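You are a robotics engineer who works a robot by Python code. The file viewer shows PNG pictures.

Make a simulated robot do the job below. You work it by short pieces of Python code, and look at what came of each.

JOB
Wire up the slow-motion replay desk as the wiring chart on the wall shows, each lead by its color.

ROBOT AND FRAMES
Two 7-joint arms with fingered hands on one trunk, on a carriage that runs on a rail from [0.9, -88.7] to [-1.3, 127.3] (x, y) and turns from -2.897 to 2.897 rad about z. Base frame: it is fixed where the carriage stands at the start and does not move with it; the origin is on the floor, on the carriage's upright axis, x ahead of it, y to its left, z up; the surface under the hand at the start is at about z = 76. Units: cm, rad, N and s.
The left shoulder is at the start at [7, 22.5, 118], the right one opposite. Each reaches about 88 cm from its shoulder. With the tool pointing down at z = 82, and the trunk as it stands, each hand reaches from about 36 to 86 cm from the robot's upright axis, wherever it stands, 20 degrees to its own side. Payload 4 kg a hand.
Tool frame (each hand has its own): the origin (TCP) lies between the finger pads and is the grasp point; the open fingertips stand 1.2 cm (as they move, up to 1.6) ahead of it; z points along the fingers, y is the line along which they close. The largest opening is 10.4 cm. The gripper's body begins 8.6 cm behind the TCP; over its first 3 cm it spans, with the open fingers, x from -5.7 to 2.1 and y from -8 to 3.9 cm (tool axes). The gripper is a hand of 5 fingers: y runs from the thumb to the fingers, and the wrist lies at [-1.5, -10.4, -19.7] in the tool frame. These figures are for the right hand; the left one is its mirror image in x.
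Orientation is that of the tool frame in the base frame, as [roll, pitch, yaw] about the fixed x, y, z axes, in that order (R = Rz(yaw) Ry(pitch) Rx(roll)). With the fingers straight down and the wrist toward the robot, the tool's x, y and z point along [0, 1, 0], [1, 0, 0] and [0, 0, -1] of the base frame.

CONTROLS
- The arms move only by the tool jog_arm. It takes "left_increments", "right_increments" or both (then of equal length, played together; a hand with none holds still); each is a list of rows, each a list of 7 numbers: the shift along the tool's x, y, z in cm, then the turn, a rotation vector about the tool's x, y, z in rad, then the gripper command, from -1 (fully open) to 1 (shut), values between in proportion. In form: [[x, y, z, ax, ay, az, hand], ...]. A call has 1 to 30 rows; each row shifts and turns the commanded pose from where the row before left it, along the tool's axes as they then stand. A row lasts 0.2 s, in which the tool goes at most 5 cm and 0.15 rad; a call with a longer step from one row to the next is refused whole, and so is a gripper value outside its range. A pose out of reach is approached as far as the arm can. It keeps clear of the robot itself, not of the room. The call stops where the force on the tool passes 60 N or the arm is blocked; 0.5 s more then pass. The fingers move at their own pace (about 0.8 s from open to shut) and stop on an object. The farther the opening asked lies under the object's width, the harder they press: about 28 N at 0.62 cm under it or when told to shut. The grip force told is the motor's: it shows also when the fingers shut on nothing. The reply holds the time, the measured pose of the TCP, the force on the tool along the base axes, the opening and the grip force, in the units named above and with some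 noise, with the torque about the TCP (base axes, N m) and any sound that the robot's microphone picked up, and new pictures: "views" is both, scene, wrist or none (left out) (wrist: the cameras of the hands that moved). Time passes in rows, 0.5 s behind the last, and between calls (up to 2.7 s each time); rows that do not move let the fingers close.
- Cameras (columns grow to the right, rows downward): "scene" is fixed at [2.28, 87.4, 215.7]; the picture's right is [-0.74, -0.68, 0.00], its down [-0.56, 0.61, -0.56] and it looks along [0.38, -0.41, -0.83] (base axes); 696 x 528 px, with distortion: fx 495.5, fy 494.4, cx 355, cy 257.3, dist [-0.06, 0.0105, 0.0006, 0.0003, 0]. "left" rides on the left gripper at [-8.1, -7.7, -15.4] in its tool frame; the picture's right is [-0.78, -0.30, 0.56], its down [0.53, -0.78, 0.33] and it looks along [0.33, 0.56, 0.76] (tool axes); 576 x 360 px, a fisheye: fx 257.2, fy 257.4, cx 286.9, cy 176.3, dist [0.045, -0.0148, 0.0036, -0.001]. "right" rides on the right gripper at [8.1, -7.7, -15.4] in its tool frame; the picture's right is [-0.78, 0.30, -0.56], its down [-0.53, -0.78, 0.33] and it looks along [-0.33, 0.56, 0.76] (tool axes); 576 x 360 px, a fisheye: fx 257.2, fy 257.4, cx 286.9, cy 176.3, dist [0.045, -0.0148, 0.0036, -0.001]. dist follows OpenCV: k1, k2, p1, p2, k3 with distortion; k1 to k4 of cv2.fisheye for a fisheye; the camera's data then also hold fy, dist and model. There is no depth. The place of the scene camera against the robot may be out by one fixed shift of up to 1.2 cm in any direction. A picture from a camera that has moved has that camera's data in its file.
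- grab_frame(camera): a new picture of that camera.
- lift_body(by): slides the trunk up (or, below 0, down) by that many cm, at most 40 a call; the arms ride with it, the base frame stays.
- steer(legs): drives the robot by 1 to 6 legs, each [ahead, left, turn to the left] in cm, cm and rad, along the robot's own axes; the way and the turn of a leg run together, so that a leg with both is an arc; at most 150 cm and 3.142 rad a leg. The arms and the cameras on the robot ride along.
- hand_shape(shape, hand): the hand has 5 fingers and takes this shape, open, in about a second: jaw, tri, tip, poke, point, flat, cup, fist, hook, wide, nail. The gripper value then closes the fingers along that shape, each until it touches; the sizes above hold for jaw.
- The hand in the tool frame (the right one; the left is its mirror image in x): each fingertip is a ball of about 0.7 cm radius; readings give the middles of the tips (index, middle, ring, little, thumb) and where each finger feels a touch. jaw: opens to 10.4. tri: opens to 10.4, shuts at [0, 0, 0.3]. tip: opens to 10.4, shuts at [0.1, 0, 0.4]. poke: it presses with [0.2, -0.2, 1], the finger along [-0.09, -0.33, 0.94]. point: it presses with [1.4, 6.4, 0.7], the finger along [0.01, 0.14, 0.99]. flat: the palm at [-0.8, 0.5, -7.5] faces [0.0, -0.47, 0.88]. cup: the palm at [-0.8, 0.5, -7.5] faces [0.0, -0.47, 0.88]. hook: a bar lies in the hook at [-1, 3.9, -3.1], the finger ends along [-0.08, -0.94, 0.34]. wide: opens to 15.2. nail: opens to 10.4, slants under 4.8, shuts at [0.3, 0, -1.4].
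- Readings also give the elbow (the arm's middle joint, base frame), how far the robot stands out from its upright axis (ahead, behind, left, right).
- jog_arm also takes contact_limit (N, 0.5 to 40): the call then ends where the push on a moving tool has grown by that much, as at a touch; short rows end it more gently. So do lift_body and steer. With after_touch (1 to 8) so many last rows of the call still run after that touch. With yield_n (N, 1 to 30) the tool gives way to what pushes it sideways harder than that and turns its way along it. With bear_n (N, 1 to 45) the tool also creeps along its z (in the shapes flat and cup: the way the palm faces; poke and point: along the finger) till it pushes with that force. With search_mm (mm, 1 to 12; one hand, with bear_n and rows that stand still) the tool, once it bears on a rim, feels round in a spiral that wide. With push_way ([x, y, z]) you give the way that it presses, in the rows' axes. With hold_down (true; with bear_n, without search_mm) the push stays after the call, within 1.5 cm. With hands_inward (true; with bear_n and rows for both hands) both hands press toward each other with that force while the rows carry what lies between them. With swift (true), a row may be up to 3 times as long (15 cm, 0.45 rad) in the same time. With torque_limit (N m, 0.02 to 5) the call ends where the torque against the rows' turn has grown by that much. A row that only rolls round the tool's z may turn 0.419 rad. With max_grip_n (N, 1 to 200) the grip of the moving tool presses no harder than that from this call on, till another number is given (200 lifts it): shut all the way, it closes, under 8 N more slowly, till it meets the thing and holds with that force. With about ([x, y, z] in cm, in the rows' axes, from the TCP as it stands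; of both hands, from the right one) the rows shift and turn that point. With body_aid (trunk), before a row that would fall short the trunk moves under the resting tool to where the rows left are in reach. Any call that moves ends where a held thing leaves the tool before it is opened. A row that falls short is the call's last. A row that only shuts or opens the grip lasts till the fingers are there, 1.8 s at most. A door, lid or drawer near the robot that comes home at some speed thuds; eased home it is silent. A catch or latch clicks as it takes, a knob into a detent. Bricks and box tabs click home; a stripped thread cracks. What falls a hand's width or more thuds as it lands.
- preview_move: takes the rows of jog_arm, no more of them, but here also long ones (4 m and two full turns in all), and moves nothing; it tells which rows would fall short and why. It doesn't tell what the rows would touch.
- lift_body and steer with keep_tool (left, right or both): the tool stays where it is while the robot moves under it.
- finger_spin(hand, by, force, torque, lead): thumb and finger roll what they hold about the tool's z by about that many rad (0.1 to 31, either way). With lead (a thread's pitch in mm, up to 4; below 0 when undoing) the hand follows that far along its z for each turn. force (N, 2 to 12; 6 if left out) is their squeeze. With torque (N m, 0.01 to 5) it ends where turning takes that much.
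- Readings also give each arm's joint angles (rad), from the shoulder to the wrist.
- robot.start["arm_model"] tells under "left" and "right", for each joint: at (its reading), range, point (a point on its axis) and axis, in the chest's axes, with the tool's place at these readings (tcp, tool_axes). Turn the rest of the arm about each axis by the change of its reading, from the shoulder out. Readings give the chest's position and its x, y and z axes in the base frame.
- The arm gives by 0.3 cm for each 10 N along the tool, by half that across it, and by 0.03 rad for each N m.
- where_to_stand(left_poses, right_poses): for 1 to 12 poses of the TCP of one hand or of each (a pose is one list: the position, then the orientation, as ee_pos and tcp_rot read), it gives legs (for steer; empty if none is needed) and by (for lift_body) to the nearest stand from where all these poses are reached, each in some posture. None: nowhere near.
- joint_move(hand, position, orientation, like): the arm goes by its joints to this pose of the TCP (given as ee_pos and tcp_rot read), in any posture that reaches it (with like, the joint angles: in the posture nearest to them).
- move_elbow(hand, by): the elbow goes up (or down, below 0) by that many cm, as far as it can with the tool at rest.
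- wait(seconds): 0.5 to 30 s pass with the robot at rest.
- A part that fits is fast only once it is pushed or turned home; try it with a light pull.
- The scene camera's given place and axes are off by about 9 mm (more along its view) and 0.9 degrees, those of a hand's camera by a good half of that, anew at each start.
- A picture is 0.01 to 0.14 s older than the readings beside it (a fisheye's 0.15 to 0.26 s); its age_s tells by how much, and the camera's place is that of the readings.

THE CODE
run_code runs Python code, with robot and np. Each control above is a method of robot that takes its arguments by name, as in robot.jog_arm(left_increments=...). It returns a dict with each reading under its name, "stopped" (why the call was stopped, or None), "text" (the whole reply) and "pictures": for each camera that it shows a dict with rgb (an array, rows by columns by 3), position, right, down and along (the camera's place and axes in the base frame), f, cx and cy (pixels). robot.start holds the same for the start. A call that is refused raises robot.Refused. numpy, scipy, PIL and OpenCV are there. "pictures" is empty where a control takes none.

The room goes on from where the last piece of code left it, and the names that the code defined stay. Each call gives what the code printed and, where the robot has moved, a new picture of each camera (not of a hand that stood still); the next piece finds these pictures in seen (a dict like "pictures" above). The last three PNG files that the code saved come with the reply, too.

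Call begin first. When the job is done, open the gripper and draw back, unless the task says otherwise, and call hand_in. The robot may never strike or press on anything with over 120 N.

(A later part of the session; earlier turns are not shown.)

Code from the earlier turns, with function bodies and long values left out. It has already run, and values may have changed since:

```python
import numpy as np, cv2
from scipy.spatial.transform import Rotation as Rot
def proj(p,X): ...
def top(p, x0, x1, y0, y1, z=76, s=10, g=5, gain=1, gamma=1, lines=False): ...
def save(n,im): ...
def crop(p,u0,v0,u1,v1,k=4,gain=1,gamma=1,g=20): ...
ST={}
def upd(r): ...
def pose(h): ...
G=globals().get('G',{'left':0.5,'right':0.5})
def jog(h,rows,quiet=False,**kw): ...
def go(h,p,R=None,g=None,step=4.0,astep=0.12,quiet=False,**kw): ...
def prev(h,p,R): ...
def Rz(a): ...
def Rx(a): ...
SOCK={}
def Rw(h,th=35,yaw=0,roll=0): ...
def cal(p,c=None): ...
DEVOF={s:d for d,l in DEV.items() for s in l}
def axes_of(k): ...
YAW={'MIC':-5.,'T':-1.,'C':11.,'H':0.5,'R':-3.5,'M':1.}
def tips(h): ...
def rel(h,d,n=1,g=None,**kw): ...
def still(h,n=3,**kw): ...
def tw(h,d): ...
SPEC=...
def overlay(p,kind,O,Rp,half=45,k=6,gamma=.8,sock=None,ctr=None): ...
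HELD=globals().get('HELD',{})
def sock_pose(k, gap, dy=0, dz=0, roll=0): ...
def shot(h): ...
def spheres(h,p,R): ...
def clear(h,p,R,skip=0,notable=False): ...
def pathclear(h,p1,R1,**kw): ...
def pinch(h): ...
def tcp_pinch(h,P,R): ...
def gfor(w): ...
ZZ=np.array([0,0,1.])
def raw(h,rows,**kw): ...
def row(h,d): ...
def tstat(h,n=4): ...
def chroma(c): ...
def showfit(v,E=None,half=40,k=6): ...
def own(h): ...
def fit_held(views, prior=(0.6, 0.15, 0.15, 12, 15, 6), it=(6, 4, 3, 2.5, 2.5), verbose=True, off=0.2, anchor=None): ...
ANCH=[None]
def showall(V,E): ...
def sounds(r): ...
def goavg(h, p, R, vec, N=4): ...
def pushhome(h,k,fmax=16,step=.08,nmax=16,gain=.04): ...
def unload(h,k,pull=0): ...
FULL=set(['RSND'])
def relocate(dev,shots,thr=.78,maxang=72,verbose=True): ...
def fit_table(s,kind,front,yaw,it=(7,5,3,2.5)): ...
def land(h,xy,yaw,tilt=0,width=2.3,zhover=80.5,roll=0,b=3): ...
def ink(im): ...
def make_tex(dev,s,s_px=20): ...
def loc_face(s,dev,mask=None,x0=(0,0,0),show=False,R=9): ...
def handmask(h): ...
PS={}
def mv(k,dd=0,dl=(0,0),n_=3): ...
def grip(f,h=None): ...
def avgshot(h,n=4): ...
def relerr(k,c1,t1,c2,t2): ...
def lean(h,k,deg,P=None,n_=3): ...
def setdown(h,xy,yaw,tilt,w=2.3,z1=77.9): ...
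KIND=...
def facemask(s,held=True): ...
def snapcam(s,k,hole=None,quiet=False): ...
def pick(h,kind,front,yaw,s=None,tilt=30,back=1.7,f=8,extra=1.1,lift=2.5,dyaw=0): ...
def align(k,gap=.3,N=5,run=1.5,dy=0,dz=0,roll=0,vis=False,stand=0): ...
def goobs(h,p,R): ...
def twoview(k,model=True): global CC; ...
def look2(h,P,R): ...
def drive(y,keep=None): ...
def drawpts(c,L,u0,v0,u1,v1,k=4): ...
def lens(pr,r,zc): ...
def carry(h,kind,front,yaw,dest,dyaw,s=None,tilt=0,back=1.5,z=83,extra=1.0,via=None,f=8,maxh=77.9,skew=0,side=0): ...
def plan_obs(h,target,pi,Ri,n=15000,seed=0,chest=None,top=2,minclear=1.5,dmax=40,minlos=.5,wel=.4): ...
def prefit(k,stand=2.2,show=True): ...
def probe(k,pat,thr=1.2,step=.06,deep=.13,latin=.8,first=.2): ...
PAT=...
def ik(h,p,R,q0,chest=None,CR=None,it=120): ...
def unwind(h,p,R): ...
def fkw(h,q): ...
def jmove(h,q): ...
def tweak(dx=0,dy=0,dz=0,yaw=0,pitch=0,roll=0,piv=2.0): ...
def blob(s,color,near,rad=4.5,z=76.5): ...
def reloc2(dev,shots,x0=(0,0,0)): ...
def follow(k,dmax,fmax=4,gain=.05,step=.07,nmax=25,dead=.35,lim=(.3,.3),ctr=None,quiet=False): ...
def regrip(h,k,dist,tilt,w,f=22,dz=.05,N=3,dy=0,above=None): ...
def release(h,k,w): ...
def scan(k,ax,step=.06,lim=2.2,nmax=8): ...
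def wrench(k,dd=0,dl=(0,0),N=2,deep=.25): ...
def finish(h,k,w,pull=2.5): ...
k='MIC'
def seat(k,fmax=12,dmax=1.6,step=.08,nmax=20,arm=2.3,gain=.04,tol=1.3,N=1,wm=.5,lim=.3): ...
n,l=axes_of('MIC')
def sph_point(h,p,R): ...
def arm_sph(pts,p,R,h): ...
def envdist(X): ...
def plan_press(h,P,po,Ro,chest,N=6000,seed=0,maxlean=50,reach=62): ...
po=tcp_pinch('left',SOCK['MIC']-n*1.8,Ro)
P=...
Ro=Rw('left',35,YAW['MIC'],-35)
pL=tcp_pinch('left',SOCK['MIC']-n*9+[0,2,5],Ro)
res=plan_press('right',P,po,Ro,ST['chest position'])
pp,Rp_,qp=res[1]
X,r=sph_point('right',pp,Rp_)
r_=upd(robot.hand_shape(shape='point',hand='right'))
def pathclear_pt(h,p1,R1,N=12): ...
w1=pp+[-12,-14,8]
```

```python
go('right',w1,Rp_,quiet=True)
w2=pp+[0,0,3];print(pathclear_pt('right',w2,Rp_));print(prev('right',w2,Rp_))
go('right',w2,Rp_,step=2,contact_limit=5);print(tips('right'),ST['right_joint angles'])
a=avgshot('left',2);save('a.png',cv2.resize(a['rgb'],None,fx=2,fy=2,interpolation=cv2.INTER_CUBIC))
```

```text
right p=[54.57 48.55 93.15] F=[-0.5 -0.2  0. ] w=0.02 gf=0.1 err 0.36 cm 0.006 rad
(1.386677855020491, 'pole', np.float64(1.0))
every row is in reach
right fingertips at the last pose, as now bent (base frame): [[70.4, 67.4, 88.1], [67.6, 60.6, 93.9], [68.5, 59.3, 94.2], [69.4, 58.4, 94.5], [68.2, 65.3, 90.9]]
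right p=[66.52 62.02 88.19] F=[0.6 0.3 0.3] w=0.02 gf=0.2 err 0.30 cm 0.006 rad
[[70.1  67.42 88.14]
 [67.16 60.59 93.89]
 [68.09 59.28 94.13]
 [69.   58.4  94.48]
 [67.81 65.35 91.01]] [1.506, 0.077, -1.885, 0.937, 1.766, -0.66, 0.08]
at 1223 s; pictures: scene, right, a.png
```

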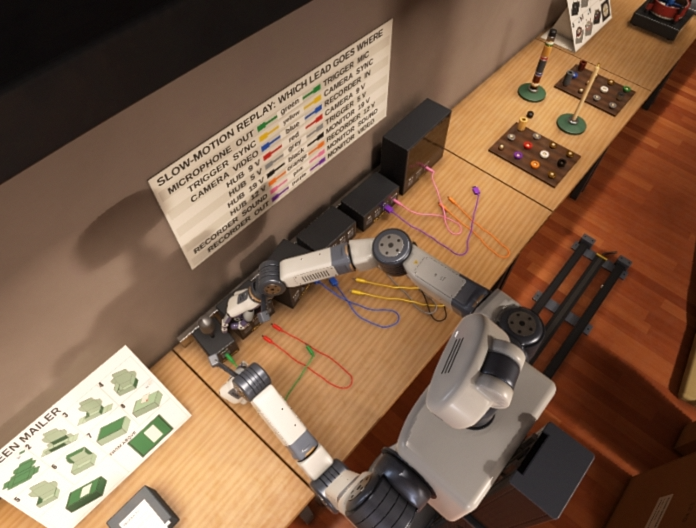

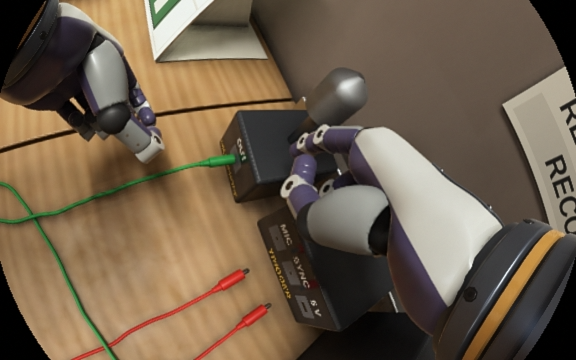

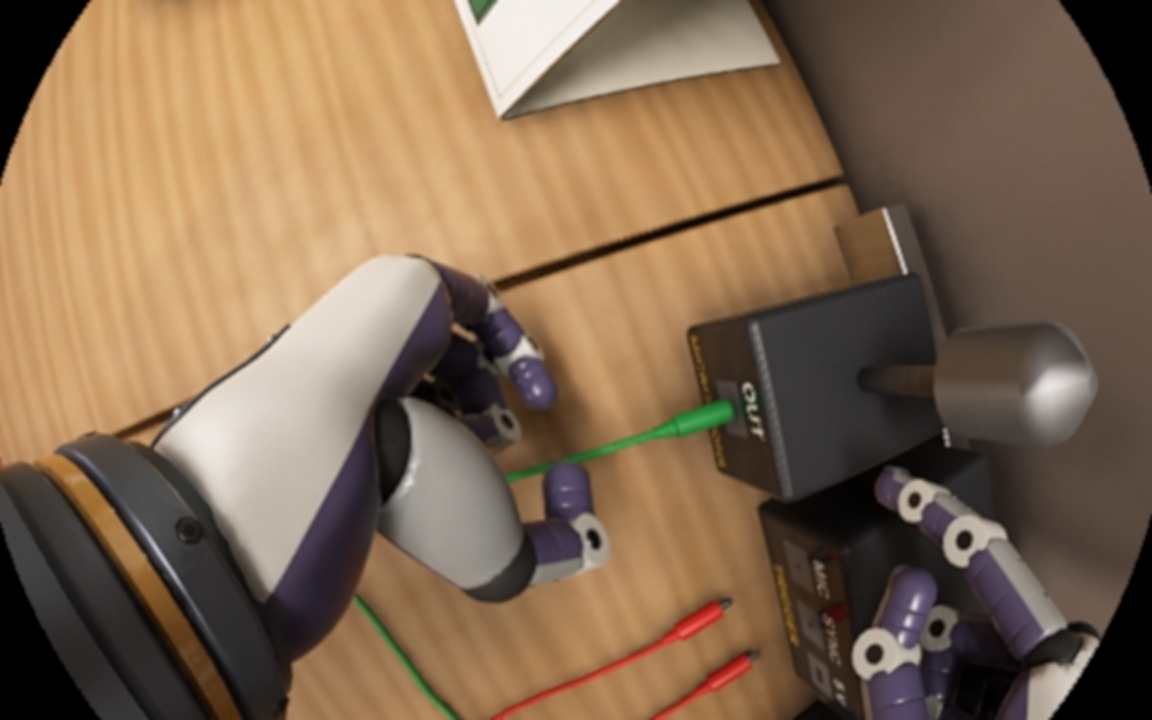

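```python
rel('right',[.2,.7,-2],n=3,quiet=True)
r_=raw('right',[row('right',[0,0,-.2])]*14,contact_limit=2.5);print(r_['stopped'],tips('right')[0])
r_=still('right',n=12,bear_n=13,push_way=tw('right',[0,0,-1]),hold_down=True);print(r_['text'][:600]);print(tips('right')[0])
```

```text
stopped in row 12 (right hand): the force on the tool changed by as much as was asked; the commanded pose now lies on the row's line, as far along as the tool got [70.68 68.22 84.21]
right p=[67.15 62.75 83.87] F=[-2.75 -2.59 11.06] w=0.02 gf=0.1 | right_still pressing with: 13 | right_touch: [[1.12, 6.77, 0.46], -, -, -, -]
clock: 1229.7
left_ee_pos: [59.79, 72.49, 83.66]
left_tcp_rot: [-2.433, 0.488, -2.848]
left_wrist_force: [-0.5, 0.7, 0.6]
left_mean force: [-0.02, 0.16, -0.08]
left_moment: [0.0, 0.0, -0.07]
left_gripper_width: 2.38
left_grip_force: 0.0
left_shape: nail
left_fingertips: [[-0.27, 1.96, -1.43], [0.87, -0.44, -4.64], [2.48, -0.73, -5.63], [3.68, -0.87, -6.26], [-0.31, -2.05, -1.51]]
left_joint angles: [0.326, -0.007, -0.072, 1.782, -0.094, -1.63, 1.894]
left_elbow: [19.13, 76.17, 87.47]
right_ee_pos: [67.15, 62.75, 83.87]
right_tcp_rot: [-3.141, -0.102, 2.345]
right_wrist_force: [-3.3, -3.0, 13.2
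[70.71 68.16 84.05]
at 1230 s; pictures: scene, right
```

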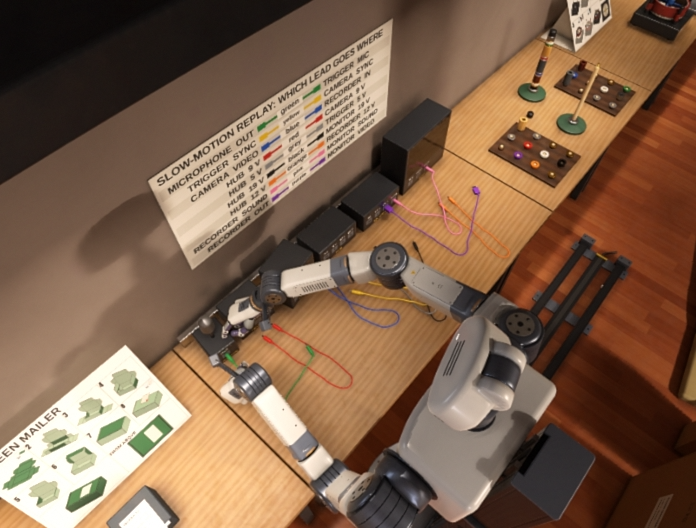

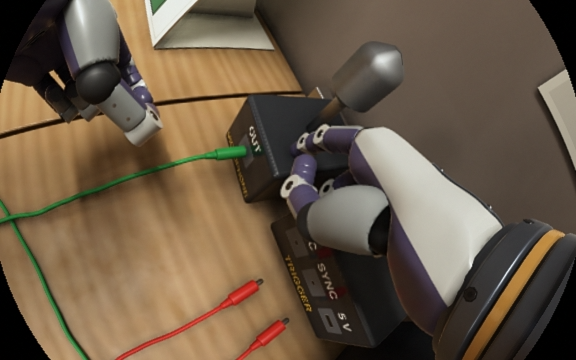

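```python
def regrip(h,k,dist,tilt,w,f=20,dz=.25,N=3,dy=0,above=None,roll=0):
    n,l=axes_of(k);G[h]=gfor(w);still(h,n=4,quiet=True);HELD['h']=h
    yw=YAW[DEVOF[k]];R=Rw(h,tilt,yw,roll);U=Rz(yw)@Rx(roll)@ZZ;P=SOCK[k]-n*dist+U*dz+l*dy
    if above: go(h,tcp_pinch(h,P+U*above-n*1.2,R),R,step=2,quiet=True,contact_limit=6)
    go(h,tcp_pinch(h,P+U*.55,R),R,step=.4,astep=.04,quiet=True,contact_limit=4)
    E=[]
    for i in range(N):
        raw(h,[row(h,-U*.55/N),row(h,0*n)]);s=shot(h);E.append(s['tcp']+s['R']@pinch(h)-U*.55*(N-1-i)/N)
    e=np.mean(E,0)-P;raw(h,[row(h,-e),row(h,0*n)])
    G[h]=1.;r=still(h,n=7,max_grip_n=f);PS.update(d=0,lat=np.zeros(2));mv(k,0)
def zoom(s,P,hw=45,hh=35,k=7,gamma=.7):
    u,v=proj(cal(s),P);return crop(s,int(u-hw),int(v-hh),int(u+hw),int(v+hh),k=k,gamma=gamma)
h='left'
regrip(h,k,2.15,38,2.3,f=21,dz=.2,above=2.2,roll=-35)
tstat(h,2);print(wrench(k,N=2),ST.get('right_still pressing with'))
save('a.png',np.hstack([zoom(avgshot(x,2),SOCK[k]-n*1.5) for x in('left','right')]))
```

```text
left p=[67.02 70.23 79.05] F=[-0.67  2.96  0.56] w=0.38 gf=21.3 | left_touch: [[-0.35, 0.41, -0.9], -, -, -, [-0.26, -0.77, -1.0]] | right_still pressing with: 13 | right_touch: [[1.15, 6.72, 0.49], -, -, -, -]
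touch [-0.4   0.41 -0.74 -0.34 -0.7  -1.  ] w,gf [ 0.38 21.  ] tips [-0.43  0.9  -1.34 -0.27 -1.15 -1.61] others []
(array([-1.19,  3.3 ,  0.96]), array([ 1.19,  6.45, -3.14])) 13
at 1246 s; pictures: scene, right, left, a.png
```

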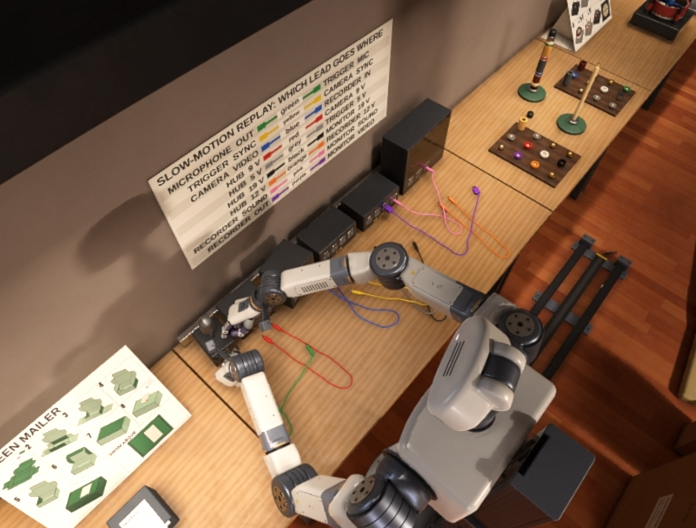

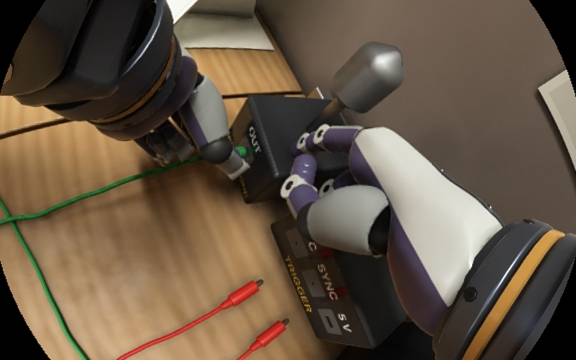

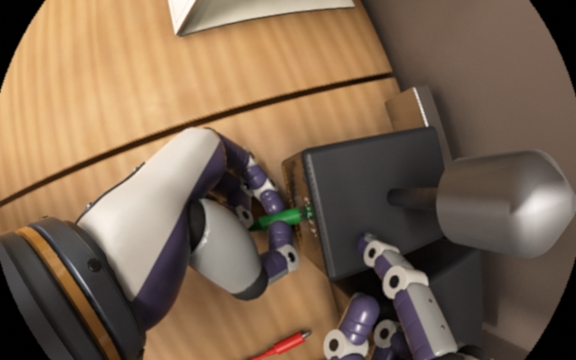

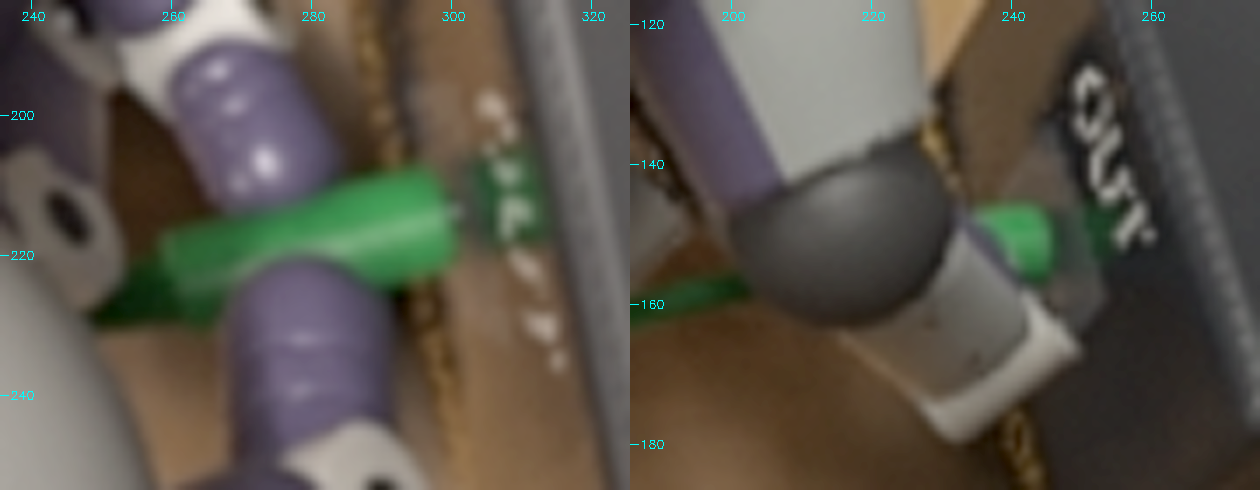

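```python
seat(k,fmax=16,dmax=1.35,step=.09,wm=.6,nmax=24,lim=.35)
tstat(h,2);print(ST['right_wrist_force'])
save('a.png',np.hstack([zoom(avgshot(x,2),SOCK[k]-n*1.5) for x in('left','right')]))
```

```text
d 0.00 [0. 0.] F [-1.2  3.1  0.6] M [10. -4.] w 0.38
d 0.00 [0.1 0.1] F [ 0.4  2.5 -0.9] M [ 3. -3.] w 0.29
d 0.09 [0.16 0.11] F [-2.9  0.4 -1.2] M [2. 1.] w 0.32
d 0.18 [0.16 0.12] F [-4.8  0.6 -1.3] M [ 3. -2.] w 0.32
d 0.27 [0.18 0.13] F [-6.   0.4 -0.8] M [3. 3.] w 0.32
d 0.36 [0.16 0.15] F [-7.8  0.4 -1.8] M [1. 0.] w 0.35
d 0.45 [0.16 0.13] F [-7.7  0.4 -1.4] M [ 6. -2.] w 0.35
  at 0.54 ['heard: snap']
d 0.54 [0.19 0.16] F [-9.   0.9 -2.7] M [1. 0.] w 0.32
snap True
touch [-0.41  0.41 -0.81 -0.23 -0.66 -1.02] w,gf [ 0.32 21.05] tips [-0.36  0.78 -1.37 -0.14 -1.09 -1.63] others []
[-1.8, -0.7, 11.7]
at 1255 s; pictures: scene, right, a.png
```

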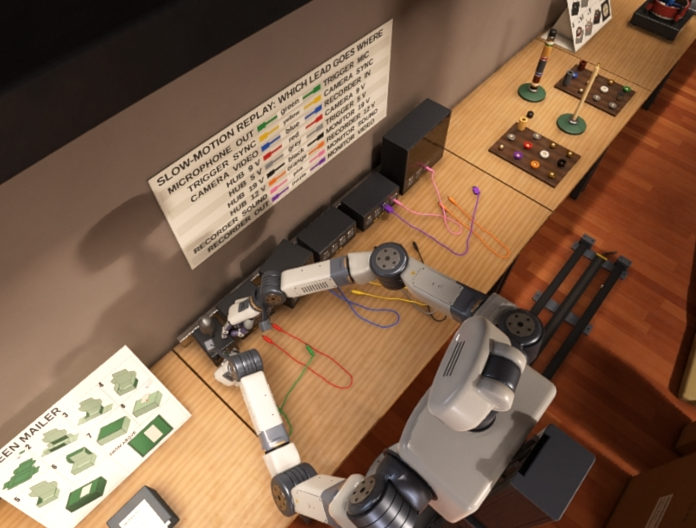

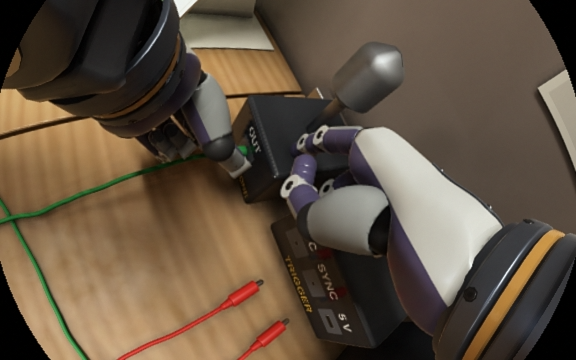

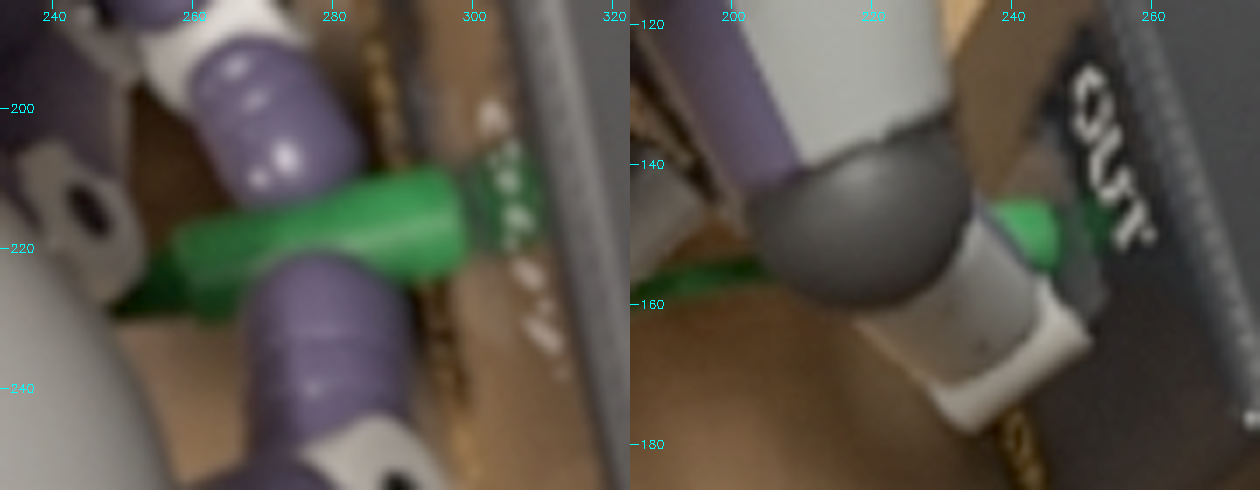

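```python
def upvec(h,k):
    n,l=axes_of(k);z=-pose(h)[1][:,2];z=z-n*(z@n);return z/np.linalg.norm(z)
def finish(h,k,w,pull=2.5,extra=2):
    n,l=axes_of(k)
    for i in range(extra): F=mv(k,.07)
    print('bottom',PS['F'])
    unload(h,k);unload(h,k,pull=pull);unload(h,k);FULL.add(k);U=upvec(h,k)
    G[h]=gfor(w);still(h,n=4,quiet=True);jog(h,[row(h,-n*.25+U*.5)]*4,quiet=True,contact_limit=4);rel(h,-n*4+U*2,n=2,quiet=True);HELD['on']=False
finish('left',k,2.4)
rel('right',[0,0,3],n=4,quiet=True);go('right',w1,Rp_,step=2.5,quiet=True)
upd(robot.hand_shape(shape='nail',hand='right'));G['right']=gfor(2.7);still('right',n=3,quiet=True)
a=avgshot('left',2);b=avgshot('right',2)
save('a.png',np.hstack([zoom(x,SOCK[k]-n*1.5) for x in(a,b)]))
save('b.png',top(cal(b),35,72,35,75,z=76.5,s=22,g=2))
```

```text
bottom [-8.49  0.33 -2.18]
force [-0.18  0.49  0.67]
force [3.07 0.4  0.67]
force [0.58 0.35 0.06]
at 1283 s; pictures: scene, right, left, a.png, b.png
```

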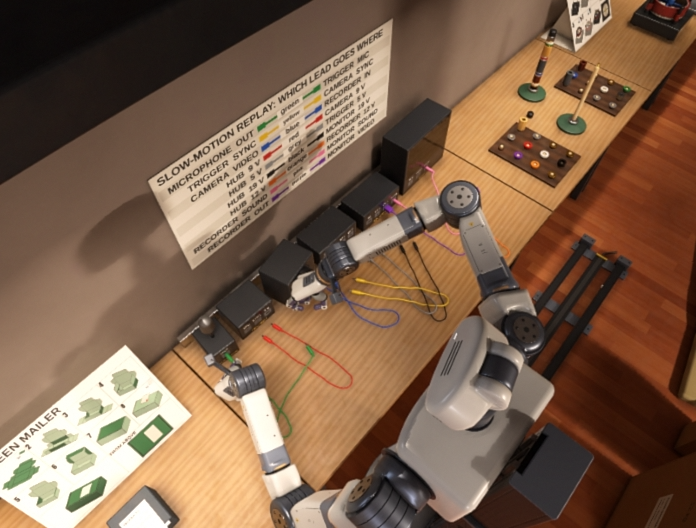

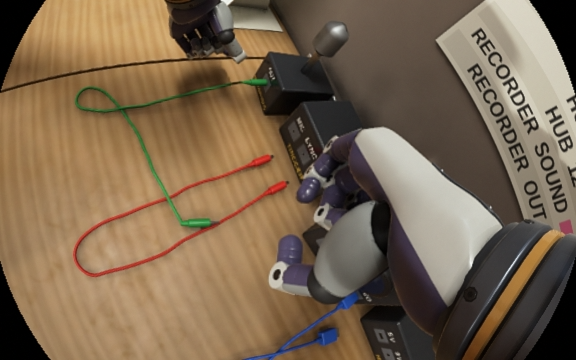

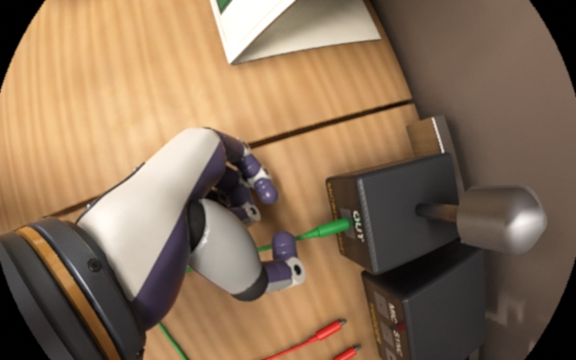

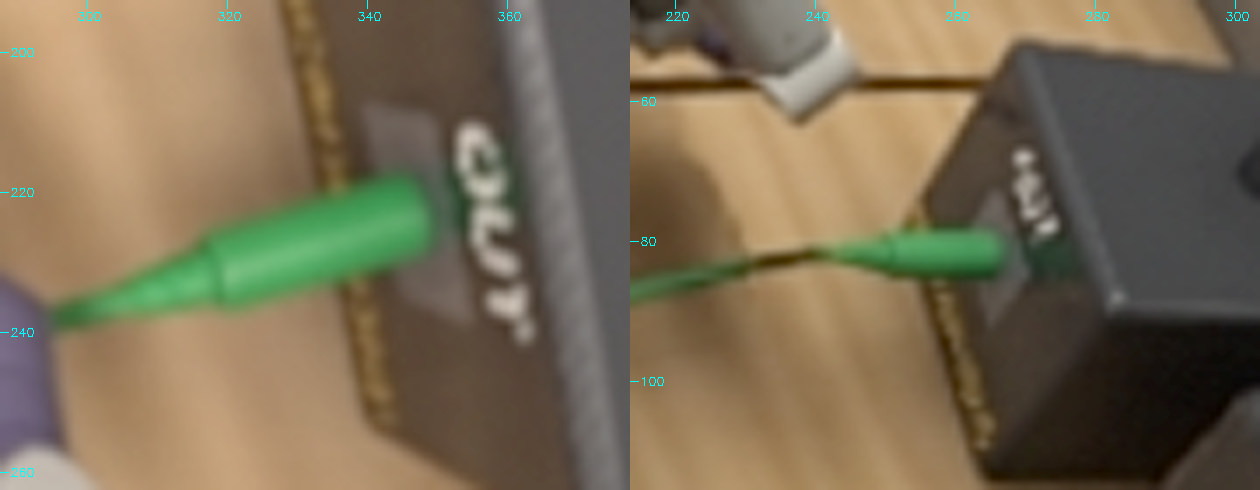

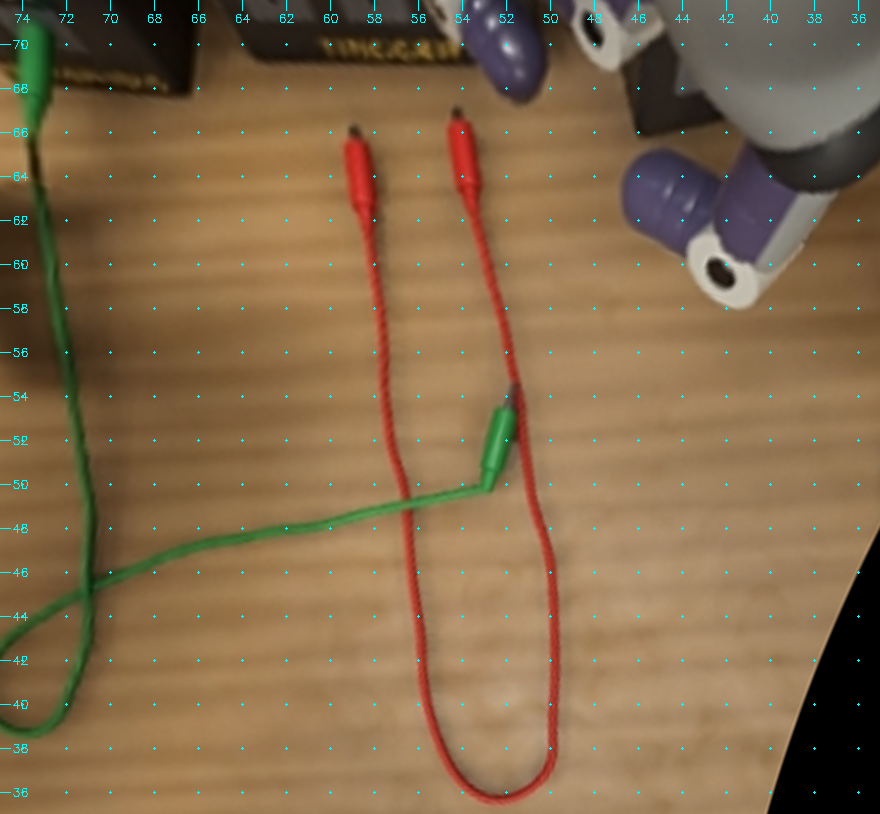

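```python
def plugsph():
    X=[];r=[]
    for q in FULL:
        n,l=axes_of(q);S=SPEC[KIND[q]]
        for d in(.5,1.4,2.3):
            for s_ in((0,) if S['round'] else(-(S['bw']/2-.5),S['bw']/2-.5)): X.append(SOCK[q]-n*d+l*s_);r.append(.6)
        for d in(3.3,4.2): X.append(SOCK[q]-n*d);r.append(.3)
    return np.array(X),np.array(r)
def clr(h,p,R,notable=False):
    X,r=spheres(h,p,R);D=envdist(X)
    if notable: D.pop('table')
    Y,q=plugsph();D['plug']=(np.linalg.norm(X[:,None]-Y[None],axis=2)-q[None]).min(1)
    return sorted((round(float((v-r).min()),2),a,int((v-r).argmin())) for a,v in D.items())[:2]
k='C9';n,l=axes_of(k)
for tilt in(15,20,25,30):
    for roll in(-20,-30):
        R=Rw('left',tilt,YAW['C'],roll);print(tilt,roll,clr('left',tcp_pinch('left',SOCK[k]-n*2.3,R),R))
    R=Rw('left',tilt,8);print('   pick',clr('left',tcp_pinch('left',[64.6,53.9,76.7],R),R,True))
    R=Rw('right',tilt,YAW['C'],0);print('   right',clr('right',tcp_pinch('right',SOCK[k]-n*2.3,R),R))
```

```text
15 -20 [(-0.89, 'lens', 4), (-0.05, 'plug', 2)]
15 -30 [(-0.89, 'lens', 4), (0.55, 'plug', 2)]
   pick [(-0.24, 'C', 19), (1.81, 'lens', 17)]
   right [(-0.34, 'lens', 5), (-0.07, 'plug', 6)]
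20 -20 [(-0.45, 'lens', 4), (-0.05, 'plug', 2)]
20 -30 [(-0.45, 'lens', 4), (0.55, 'plug', 2)]
   pick [(0.17, 'C', 18), (2.59, 'lens', 17)]
   right [(-0.06, 'plug', 6), (0.28, 'lens', 4)]
25 -20 [(-0.06, 'plug', 2), (-0.02, 'lens', 4)]
25 -30 [(-0.12, 'lens', 3), (0.54, 'plug', 2)]
   pick [(0.33, 'C', 18), (3.27, 'T', 2)]
   right [(-0.06, 'plug', 6), (0.61, 'lens', 4)]
30 -20 [(-0.07, 'plug', 2), (0.4, 'lens', 4)]
30 -30 [(0.1, 'lens', 3), (0.53, 'plug', 2)]
   pick [(0.51, 'C', 18), (3.29, 'T', 2)]
   right [(-0.06, 'plug', 6), (0.97, 'lens', 4)]
at 1283 s; pictures: none, as the robot has not moved
```

```python
R=Rw('left',33,8);p=tcp_pinch('left',[52,76,88],R);print(pathclear('left',p,R));go('left',p,R,quiet=True)
drive(26)
p=tcp_pinch('left',[60.5,55,82.5],R);print(pathclear('left',p,R))
s=look2('left',[60.5,55,82.5],R);s=avgshot('left',3)
fr,yw=blob(s,'red',(65,54),rad=3)
O,yw,E=fit_table(s,'barrel',fr,yw)
save('a.png',np.hstack([overlay(cal(s),'barrel',O,Rz(yw),half=40,k=7),overlay(cal(s),None,O,None,half=40,k=7)]))
print(ST['left_joint angles'],ST['right_joint angles'])
```

```text
(5.24, 'table', 11)
chest [-0.21, 26.1, 119.15] None
(5.67, 'table', 0)
blob red [64.59 53.87] front [66.32 54.16] yaw 9 len 3.9
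on table: front [66.15 54.1 ] yaw 9.2 n 69
[0.405, 0.178, -0.374, 1.566, -0.524, -1.698, 2.1] [1.766, 0.623, -2.016, 1.763, 1.508, -0.623, 0.449]
at 1289 s; pictures: scene, right, left, a.png
```

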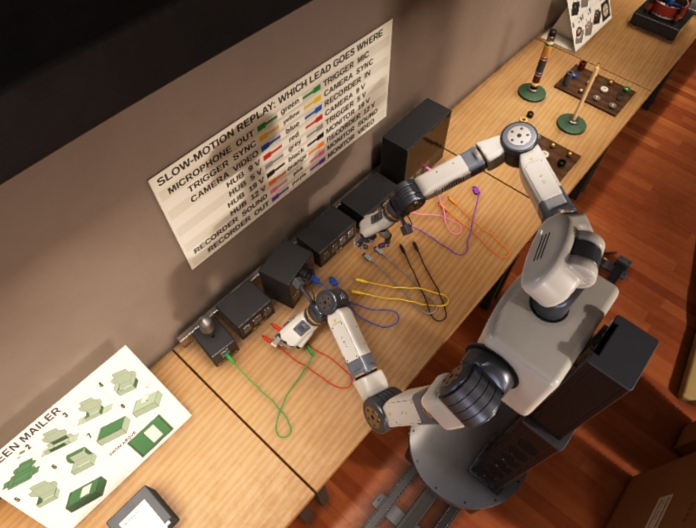

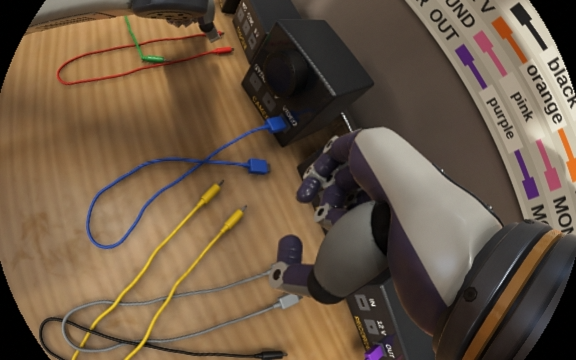

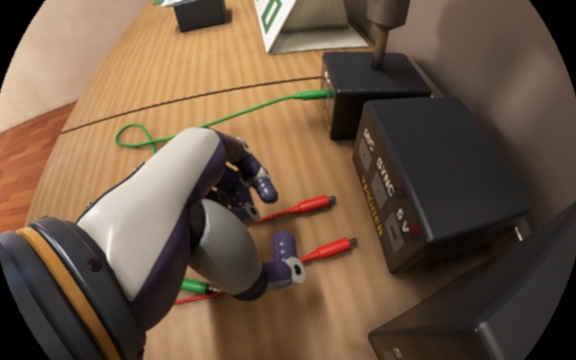

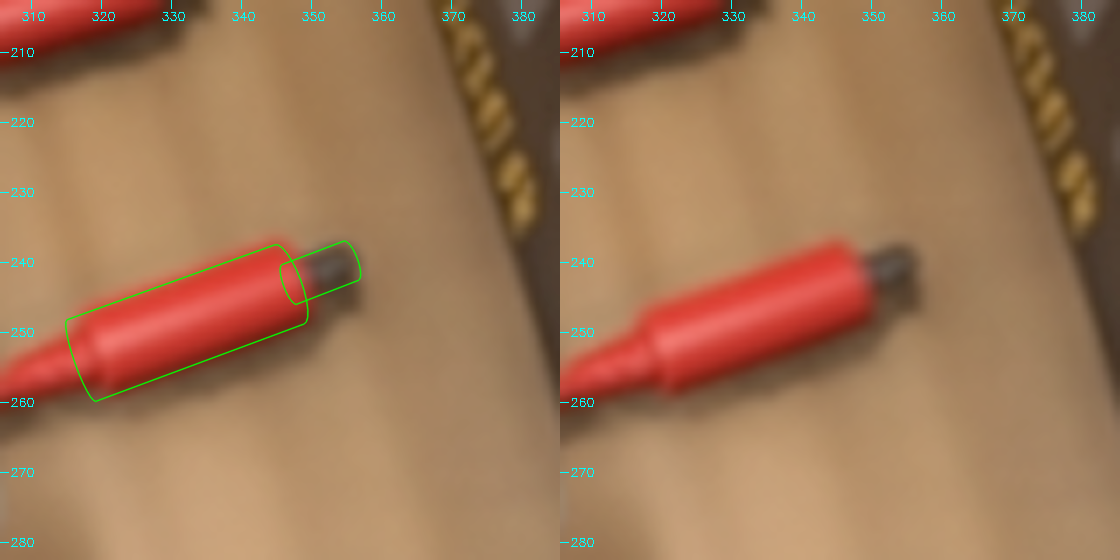

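```python
SPEC['barrel'].update(tl=.76,bl=2.85)
O,yw,E=fit_table(s,'barrel',O[:2]+[.1,0],yw)
R=Rw('left',34,yw);P=O-Rz(yw)[:,0]*1.9
for z in(80.5,76.7): print(clr('left',tcp_pinch('left',[*P[:2],z],R),R,True))
b=pick('left','barrel',O[:2],yw,s=s,tilt=34,back=1.9,f=8,extra=.9,lift=1.5)
```

```text
on table: front [66.22 54.1 ] yaw 9.1 n 66
[(3.15, 'C', 4), (3.5, 'T', 2)]
[(1.13, 'C', 18), (3.5, 'T', 2)]
on table: front [66.21 54.1 ] yaw 9.1 n 66
left p=[65.12 54.08 75.54] F=[ 0.11 -0.52  1.9 ] w=1.94 gf=0.1 | left_touch: [-, -, [3.35, 2.23, -3.02], [4.54, 1.08, -4.07], -]
tips [64.31 55.63 76.89 64.82 52.19 76.95]
left p=[64.97 54.06 75.42] F=[0.35 0.39 2.74] w=0.65 gf=7.9 | left_touch: [[-0.3, 0.46, -1.23], -, -, -, [-0.2, -0.64, -1.39]]
tips [64.36 54.93 76.81 64.59 52.7  76.89]
on table: front [66.31 54.08] yaw 6.8 n 69
touch [-0.3   0.4  -1.19 -0.23 -0.71 -1.38] w,gf [0.65 3.8 ] tips [-0.27  0.88 -1.28 -0.34 -1.29 -1.54] others []
O [-1.86 -0.16 -0.21] axis [-0.83 -0.03  0.56]
at 1301 s; pictures: scene, left, a.png
```

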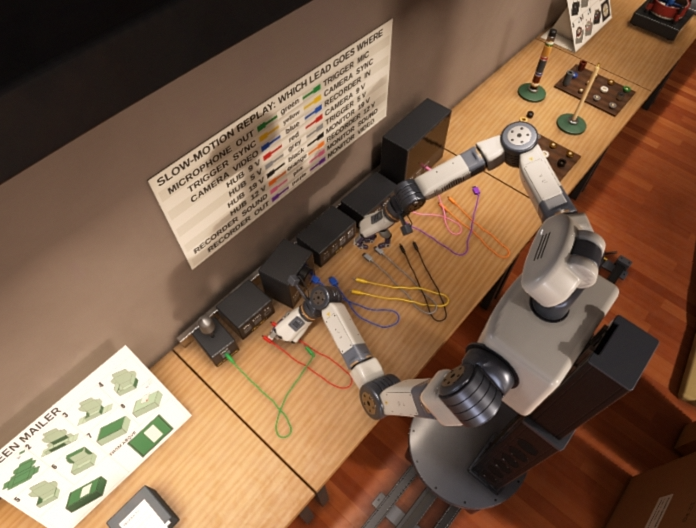

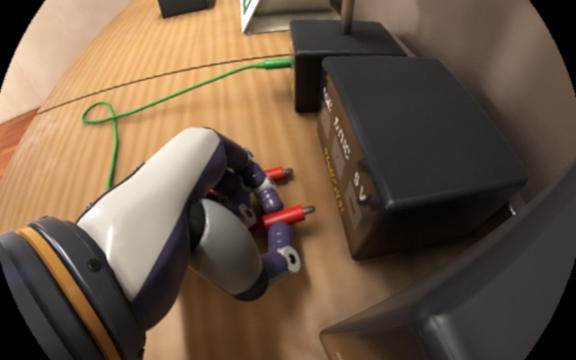

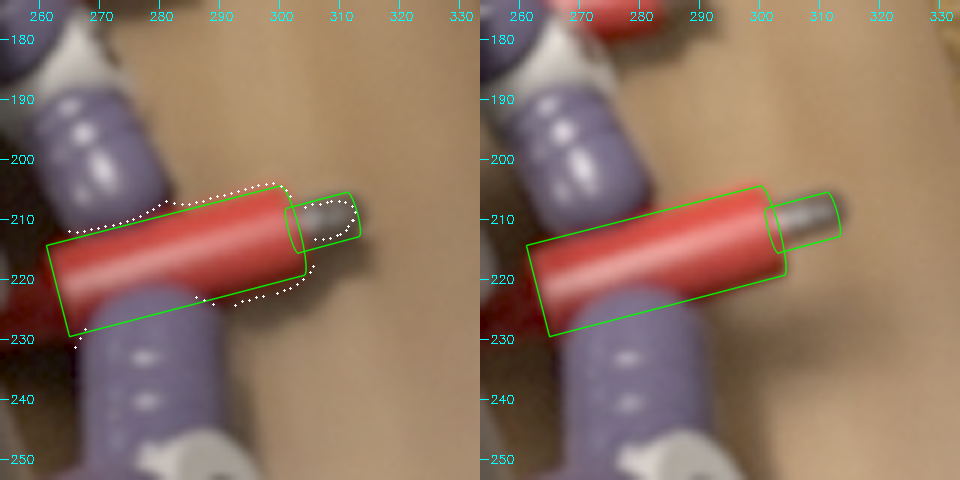

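```python
ims=[]
for f in(12,16):
    grip(f);tstat('left',2);b=own('left');ims.append(showfit(b))
save('a.png',np.hstack(ims))
```

```text
grip 5.3 0.56
touch [-0.31  0.41 -1.23 -0.18 -0.71 -1.27] w,gf [0.56 5.35] tips [-0.4   0.92 -1.25 -0.22 -1.31 -1.47] others []
grip 7.2 0.52
touch [-0.35  0.4  -1.12 -0.2  -0.7  -1.32] w,gf [0.56 6.9 ] tips [-0.4   0.92 -1.25 -0.28 -1.25 -1.51] others []
at 1304 s; pictures: scene, a.png
```

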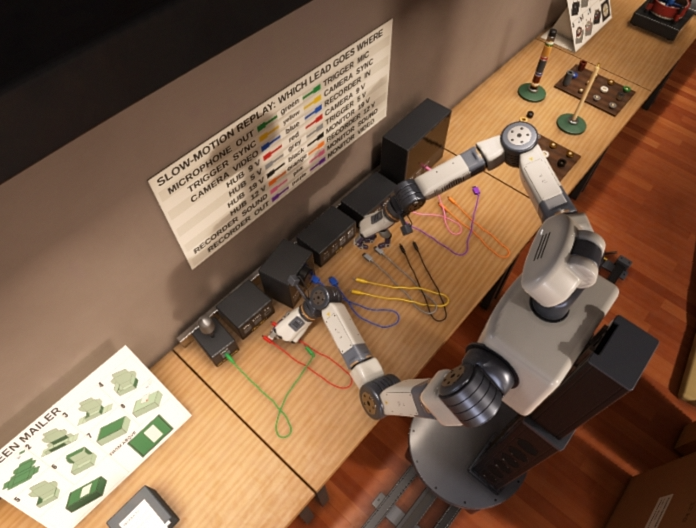

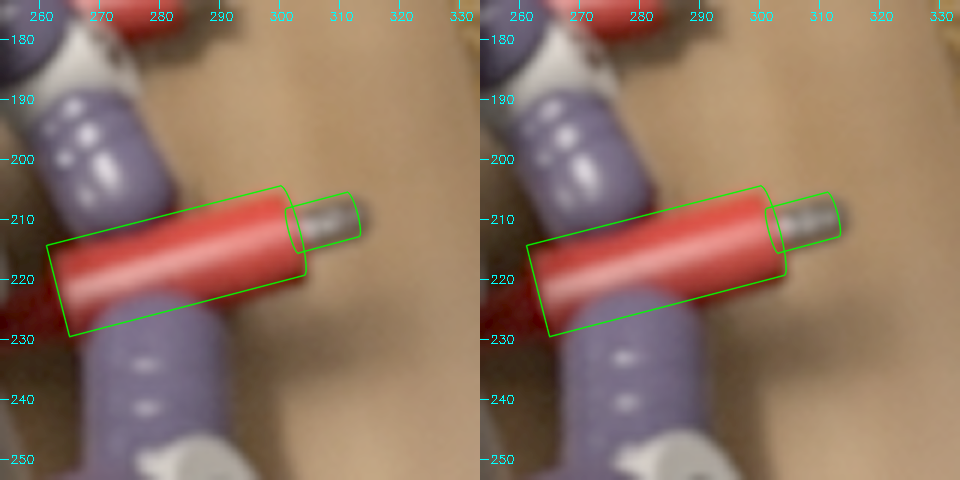

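```python
h='left';k='C9';n,l=axes_of(k)
rel(h,[-1,0,3],n=4,quiet=True)
R=Rw(h,34,9);p=tcp_pinch(h,[58,46,81.5],R);print(pathclear(h,p,R));go(h,p,R,step=1.5,astep=.07,quiet=True)
p=tcp_pinch(h,[55,41,81],R);go(h,p,R,step=1.5,quiet=True);upd(robot.wait(seconds=.5));sa=[shot(h),shot(h)]
p,R=sock_pose(k,7,roll=-28);print(R.round(2),Rw(h,34,12,-28).round(2),pathclear(h,p,R));go(h,p,R,step=1.5,astep=.07,quiet=True);upd(robot.wait(seconds=.5));sb=[shot(h),shot(h)]
relocate('C',sa+sb)
b=own(h);save('a.png',np.hstack([showfit(b),cv2.resize(zoom(sb[0],SOCK[k],40,40,6),(480,480))]));tstat(h,2)
print(clr(h,*sock_pose(k,-.76,roll=-28)))
```

```text
(3.41, 'C', 2)
left p=[58.41 46.31 79.89] F=[-1.1  0.  -0.2] w=0.56 gf=7.1 | left_touch: [[-0.2, 0.37, -1.06], -, -, -, [-0.14, -0.74, -1.27]] err 0.31 cm 0.007 rad
[[-0.75 -0.22  0.63]
 [-0.46  0.86 -0.25]
 [-0.48 -0.47 -0.74]] [[-0.76 -0.18  0.63]
 [-0.43  0.86 -0.26]
 [-0.49 -0.47 -0.73]] (2.59, 'table', 11)
C 8 obs, moved [-0.26  0.07  0.32] rms 0.58
{'CSYNC': array([66.55, 43.36, 79.98]), 'C9': array([67.4 , 39.27, 80.01]), 'CVID': array([68.37, 35.18, 79.98])} yaw 12.6
touch [-0.34  0.38 -1.17 -0.18 -0.71 -1.31] w,gf [0.56 7.3 ] tips [-0.4   0.92 -1.25 -0.28 -1.25 -1.51] others []
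[(-0.05, 'lens', 3), (0.56, 'plug', 2)]
at 1312 s; pictures: scene, left, a.png
```

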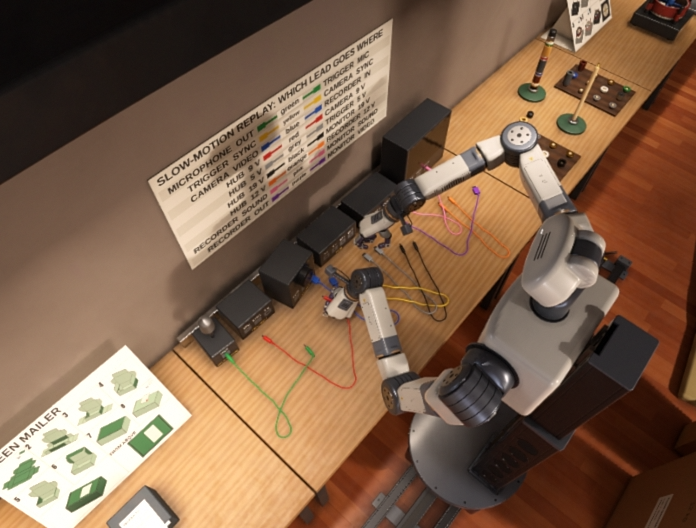

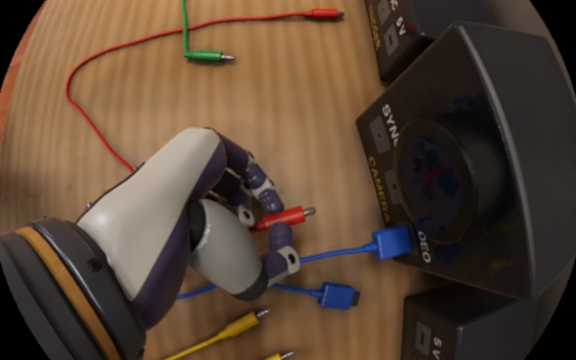

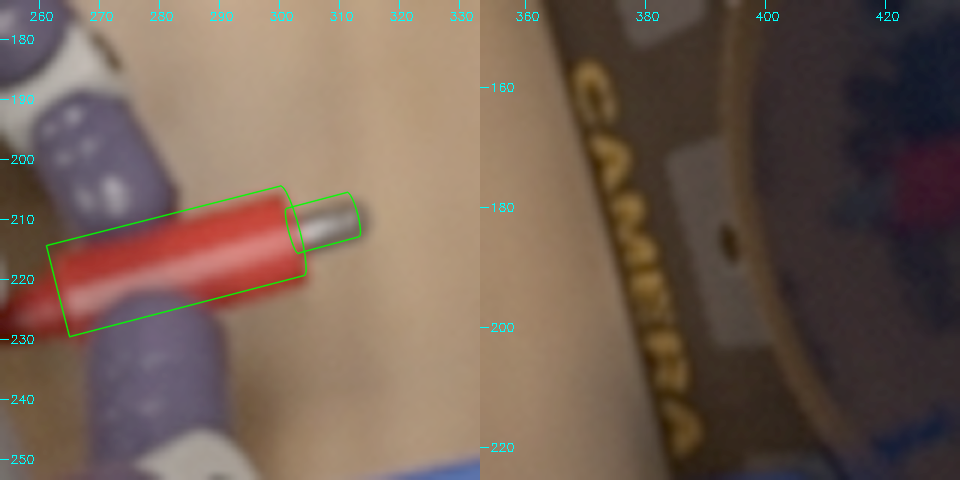

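```python
ANCH[0]=HELD['O']-HELD['R'][:,0]*((HELD['O']-pinch(h))@HELD['R'][:,0])
V=[own(h)];E=fit_held(V,prior=(.6,.3,.02,8,.5,.5));save('b.png',showfit(V[0],E[0]))
pi,Ri=sock_pose(k,.4,roll=-28)
res=plan_obs('right',SOCK[k]-n*.3,pi,Ri,n=12000,top=3,dmax=34)
print(ST['right_joint angles'],pose('right'))
```

```text
fit d [ 0.   -0.1   0.   -0.01 -0.07 -0.  ] n [(18, 55)] rms 0.58 O [-1.86 -0.26 -0.21] tilt 34.0 yaw -1.9 anch [ 2.01 -0.1   0.  ] off []
Counter({'los': 9182, 'reach': 2811, 'img': 6, 'envH': 1}) 0
[1.765, 0.623, -2.018, 1.763, 1.506, -0.621, 0.449] (array([55.28, 20.55, 92.96]), array([[-0.7 ,  0.71, -0.1 ],
       [ 0.71,  0.71,  0.04],
       [ 0.1 , -0.04, -0.99]]))
at 1312 s; pictures: b.png
```

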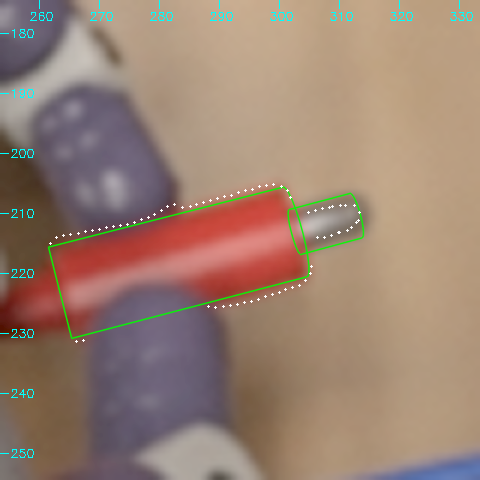

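```python
for ch in([0,26,111],[0,20,111]):
    print(ch,ik('left',pi,Ri,ST['left_joint angles'],chest=np.array(ch,float))[3:5][0],ik('left',pi,Ri,ST['left_joint angles'],chest=np.array(ch,float))[4][3])
    res=plan_obs('right',SOCK[k]-n*.15,pi,Ri,n=14000,top=3,dmax=34,chest=ch,minlos=.35)
X,r=spheres('left',pi,Ri);B=np.array([n,l,ZZ]);print(np.c_[(X-SOCK[k])@B.T,r].round(1)[:9])
```

```text
[0, 26, 111] 0.19161637861010294 [25.93 41.15 83.77]
phi 75 el 12 d 29 los 0.7 az 52 e 14 roll -64 [73.76 25.   89.18] elbow [37.04 -8.19 99.69]
phi 72 el 13 d 28 los 0.5 az 52 e 12 roll -65 [72.78 25.84 89.06] elbow [ 36.88  -9.04 100.17]
phi 75 el 23 d 24 los 0.4 az 50 e 9 roll -64 [75.84 29.91 90.9 ] elbow [ 38.97  -4.31 101.78]
[0, 20, 111] 0.24375473079259896 [25.5  37.11 83.02]
phi 75 el 12 d 29 los 0.7 az 52 e 14 roll -64 [73.76 25.   89.18] elbow [ 38.1  -10.53  99.33]
phi 72 el 13 d 28 los 0.5 az 52 e 12 roll -65 [72.78 25.84 89.06] elbow [ 38.06 -11.29  99.79]
phi 74 el 18 d 27 los 0.4 az 45 e 11 roll -51 [75.13 26.09 89.46] elbow [38.53 -9.1  99.57]
[[-3.2  1.3 -0.6  0.8]
 [-3.1 -0.9  0.6  0.8]
 [-3.2 -2.9  1.9  1. ]
 [-4.2 -2.3  4.   1.2]
 [-5.3 -1.4  6.1  1.6]
 [-7.1 -0.   7.4  2.2]
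 [-3.8  3.4 -0.3  0.9]
 [-5.1  5.2  0.9  1.1]
 [-7.   5.6  4.   1.4]]
at 1312 s; pictures: none, as the robot has not moved
```

```python
HELD['O']=HELD['O']+HELD['R'][:,0]*.03
print(pathclear(h,*sock_pose(k,2,roll=-28)))
align(k,gap=.3,roll=-28)
PS['F0']=mv(k,0,n_=6)*[0,1,1];print(PS['F0'])
ok=probe(k,PAT[:7],thr=1.2);print(ok,PS['d'],PS['lat'])
b=own(h);save('a.png',showfit(b))
```

```text
(2.51, 'lens', 3)
align err [-0.23 -0.15 -0.16] sd [0.05 0.08 0.06]
[ 0.    0.27 -0.1 ]
[0. 0.] touch at -0.08 [-1.5  -0.81 -0.07] 0.56
True 0.0 [0. 0.]
at 1324 s; pictures: scene, left, a.png
```

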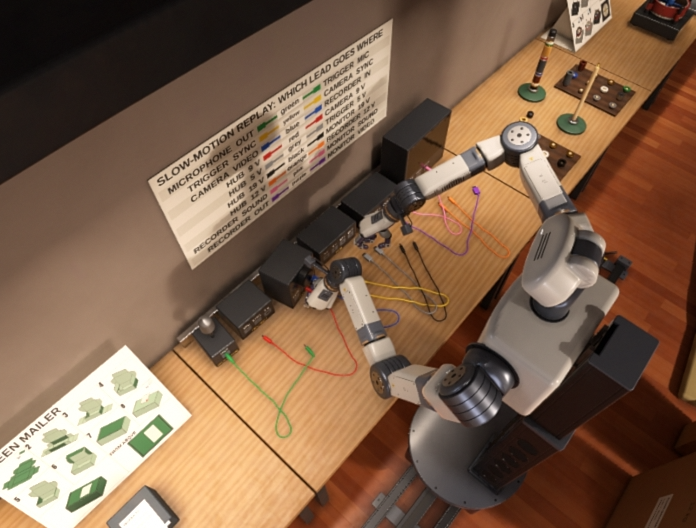

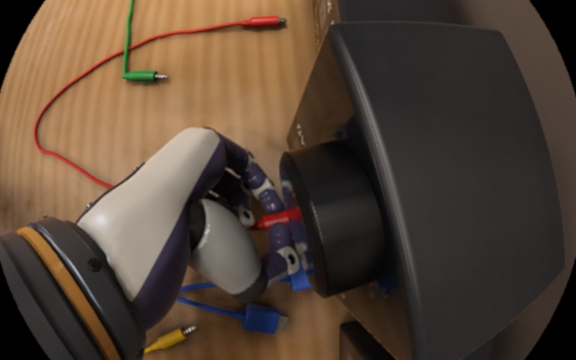

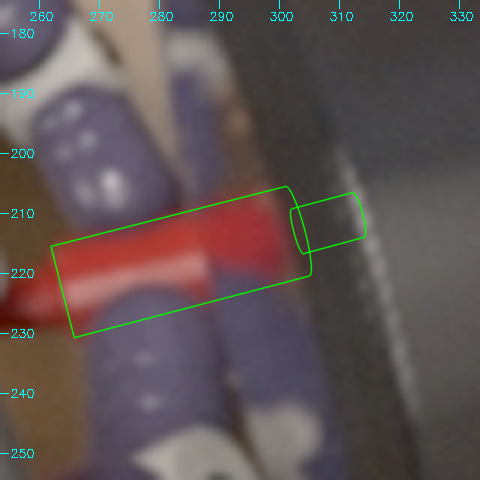

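```python
PS['F']=PS['F']-PS['F0']
print(wrench(k,N=3))
follow(k,.45,fmax=3.0,step=.05,lim=(.25,.15),gain=.06)
b=own(h);save('a.png',showfit(b));tstat(h,2)
```

```text
(array([-1.62, -0.51, -0.45]), array([-1.44,  0.87, -2.08]))
d [0.05 0.35] F [1.8 0.6 0.3 2.3 2.3 2.8 3.2] lat [-0.04 -0.03] side [-0.26  0.82] w 0.36
touch [-0.24  0.41 -0.93 -0.33 -0.7  -0.91] w,gf [ 0.36 15.75] tips [-0.28  0.88 -1.12 -0.12 -1.21 -1.5 ] others []
at 1334 s; pictures: scene, a.png
```

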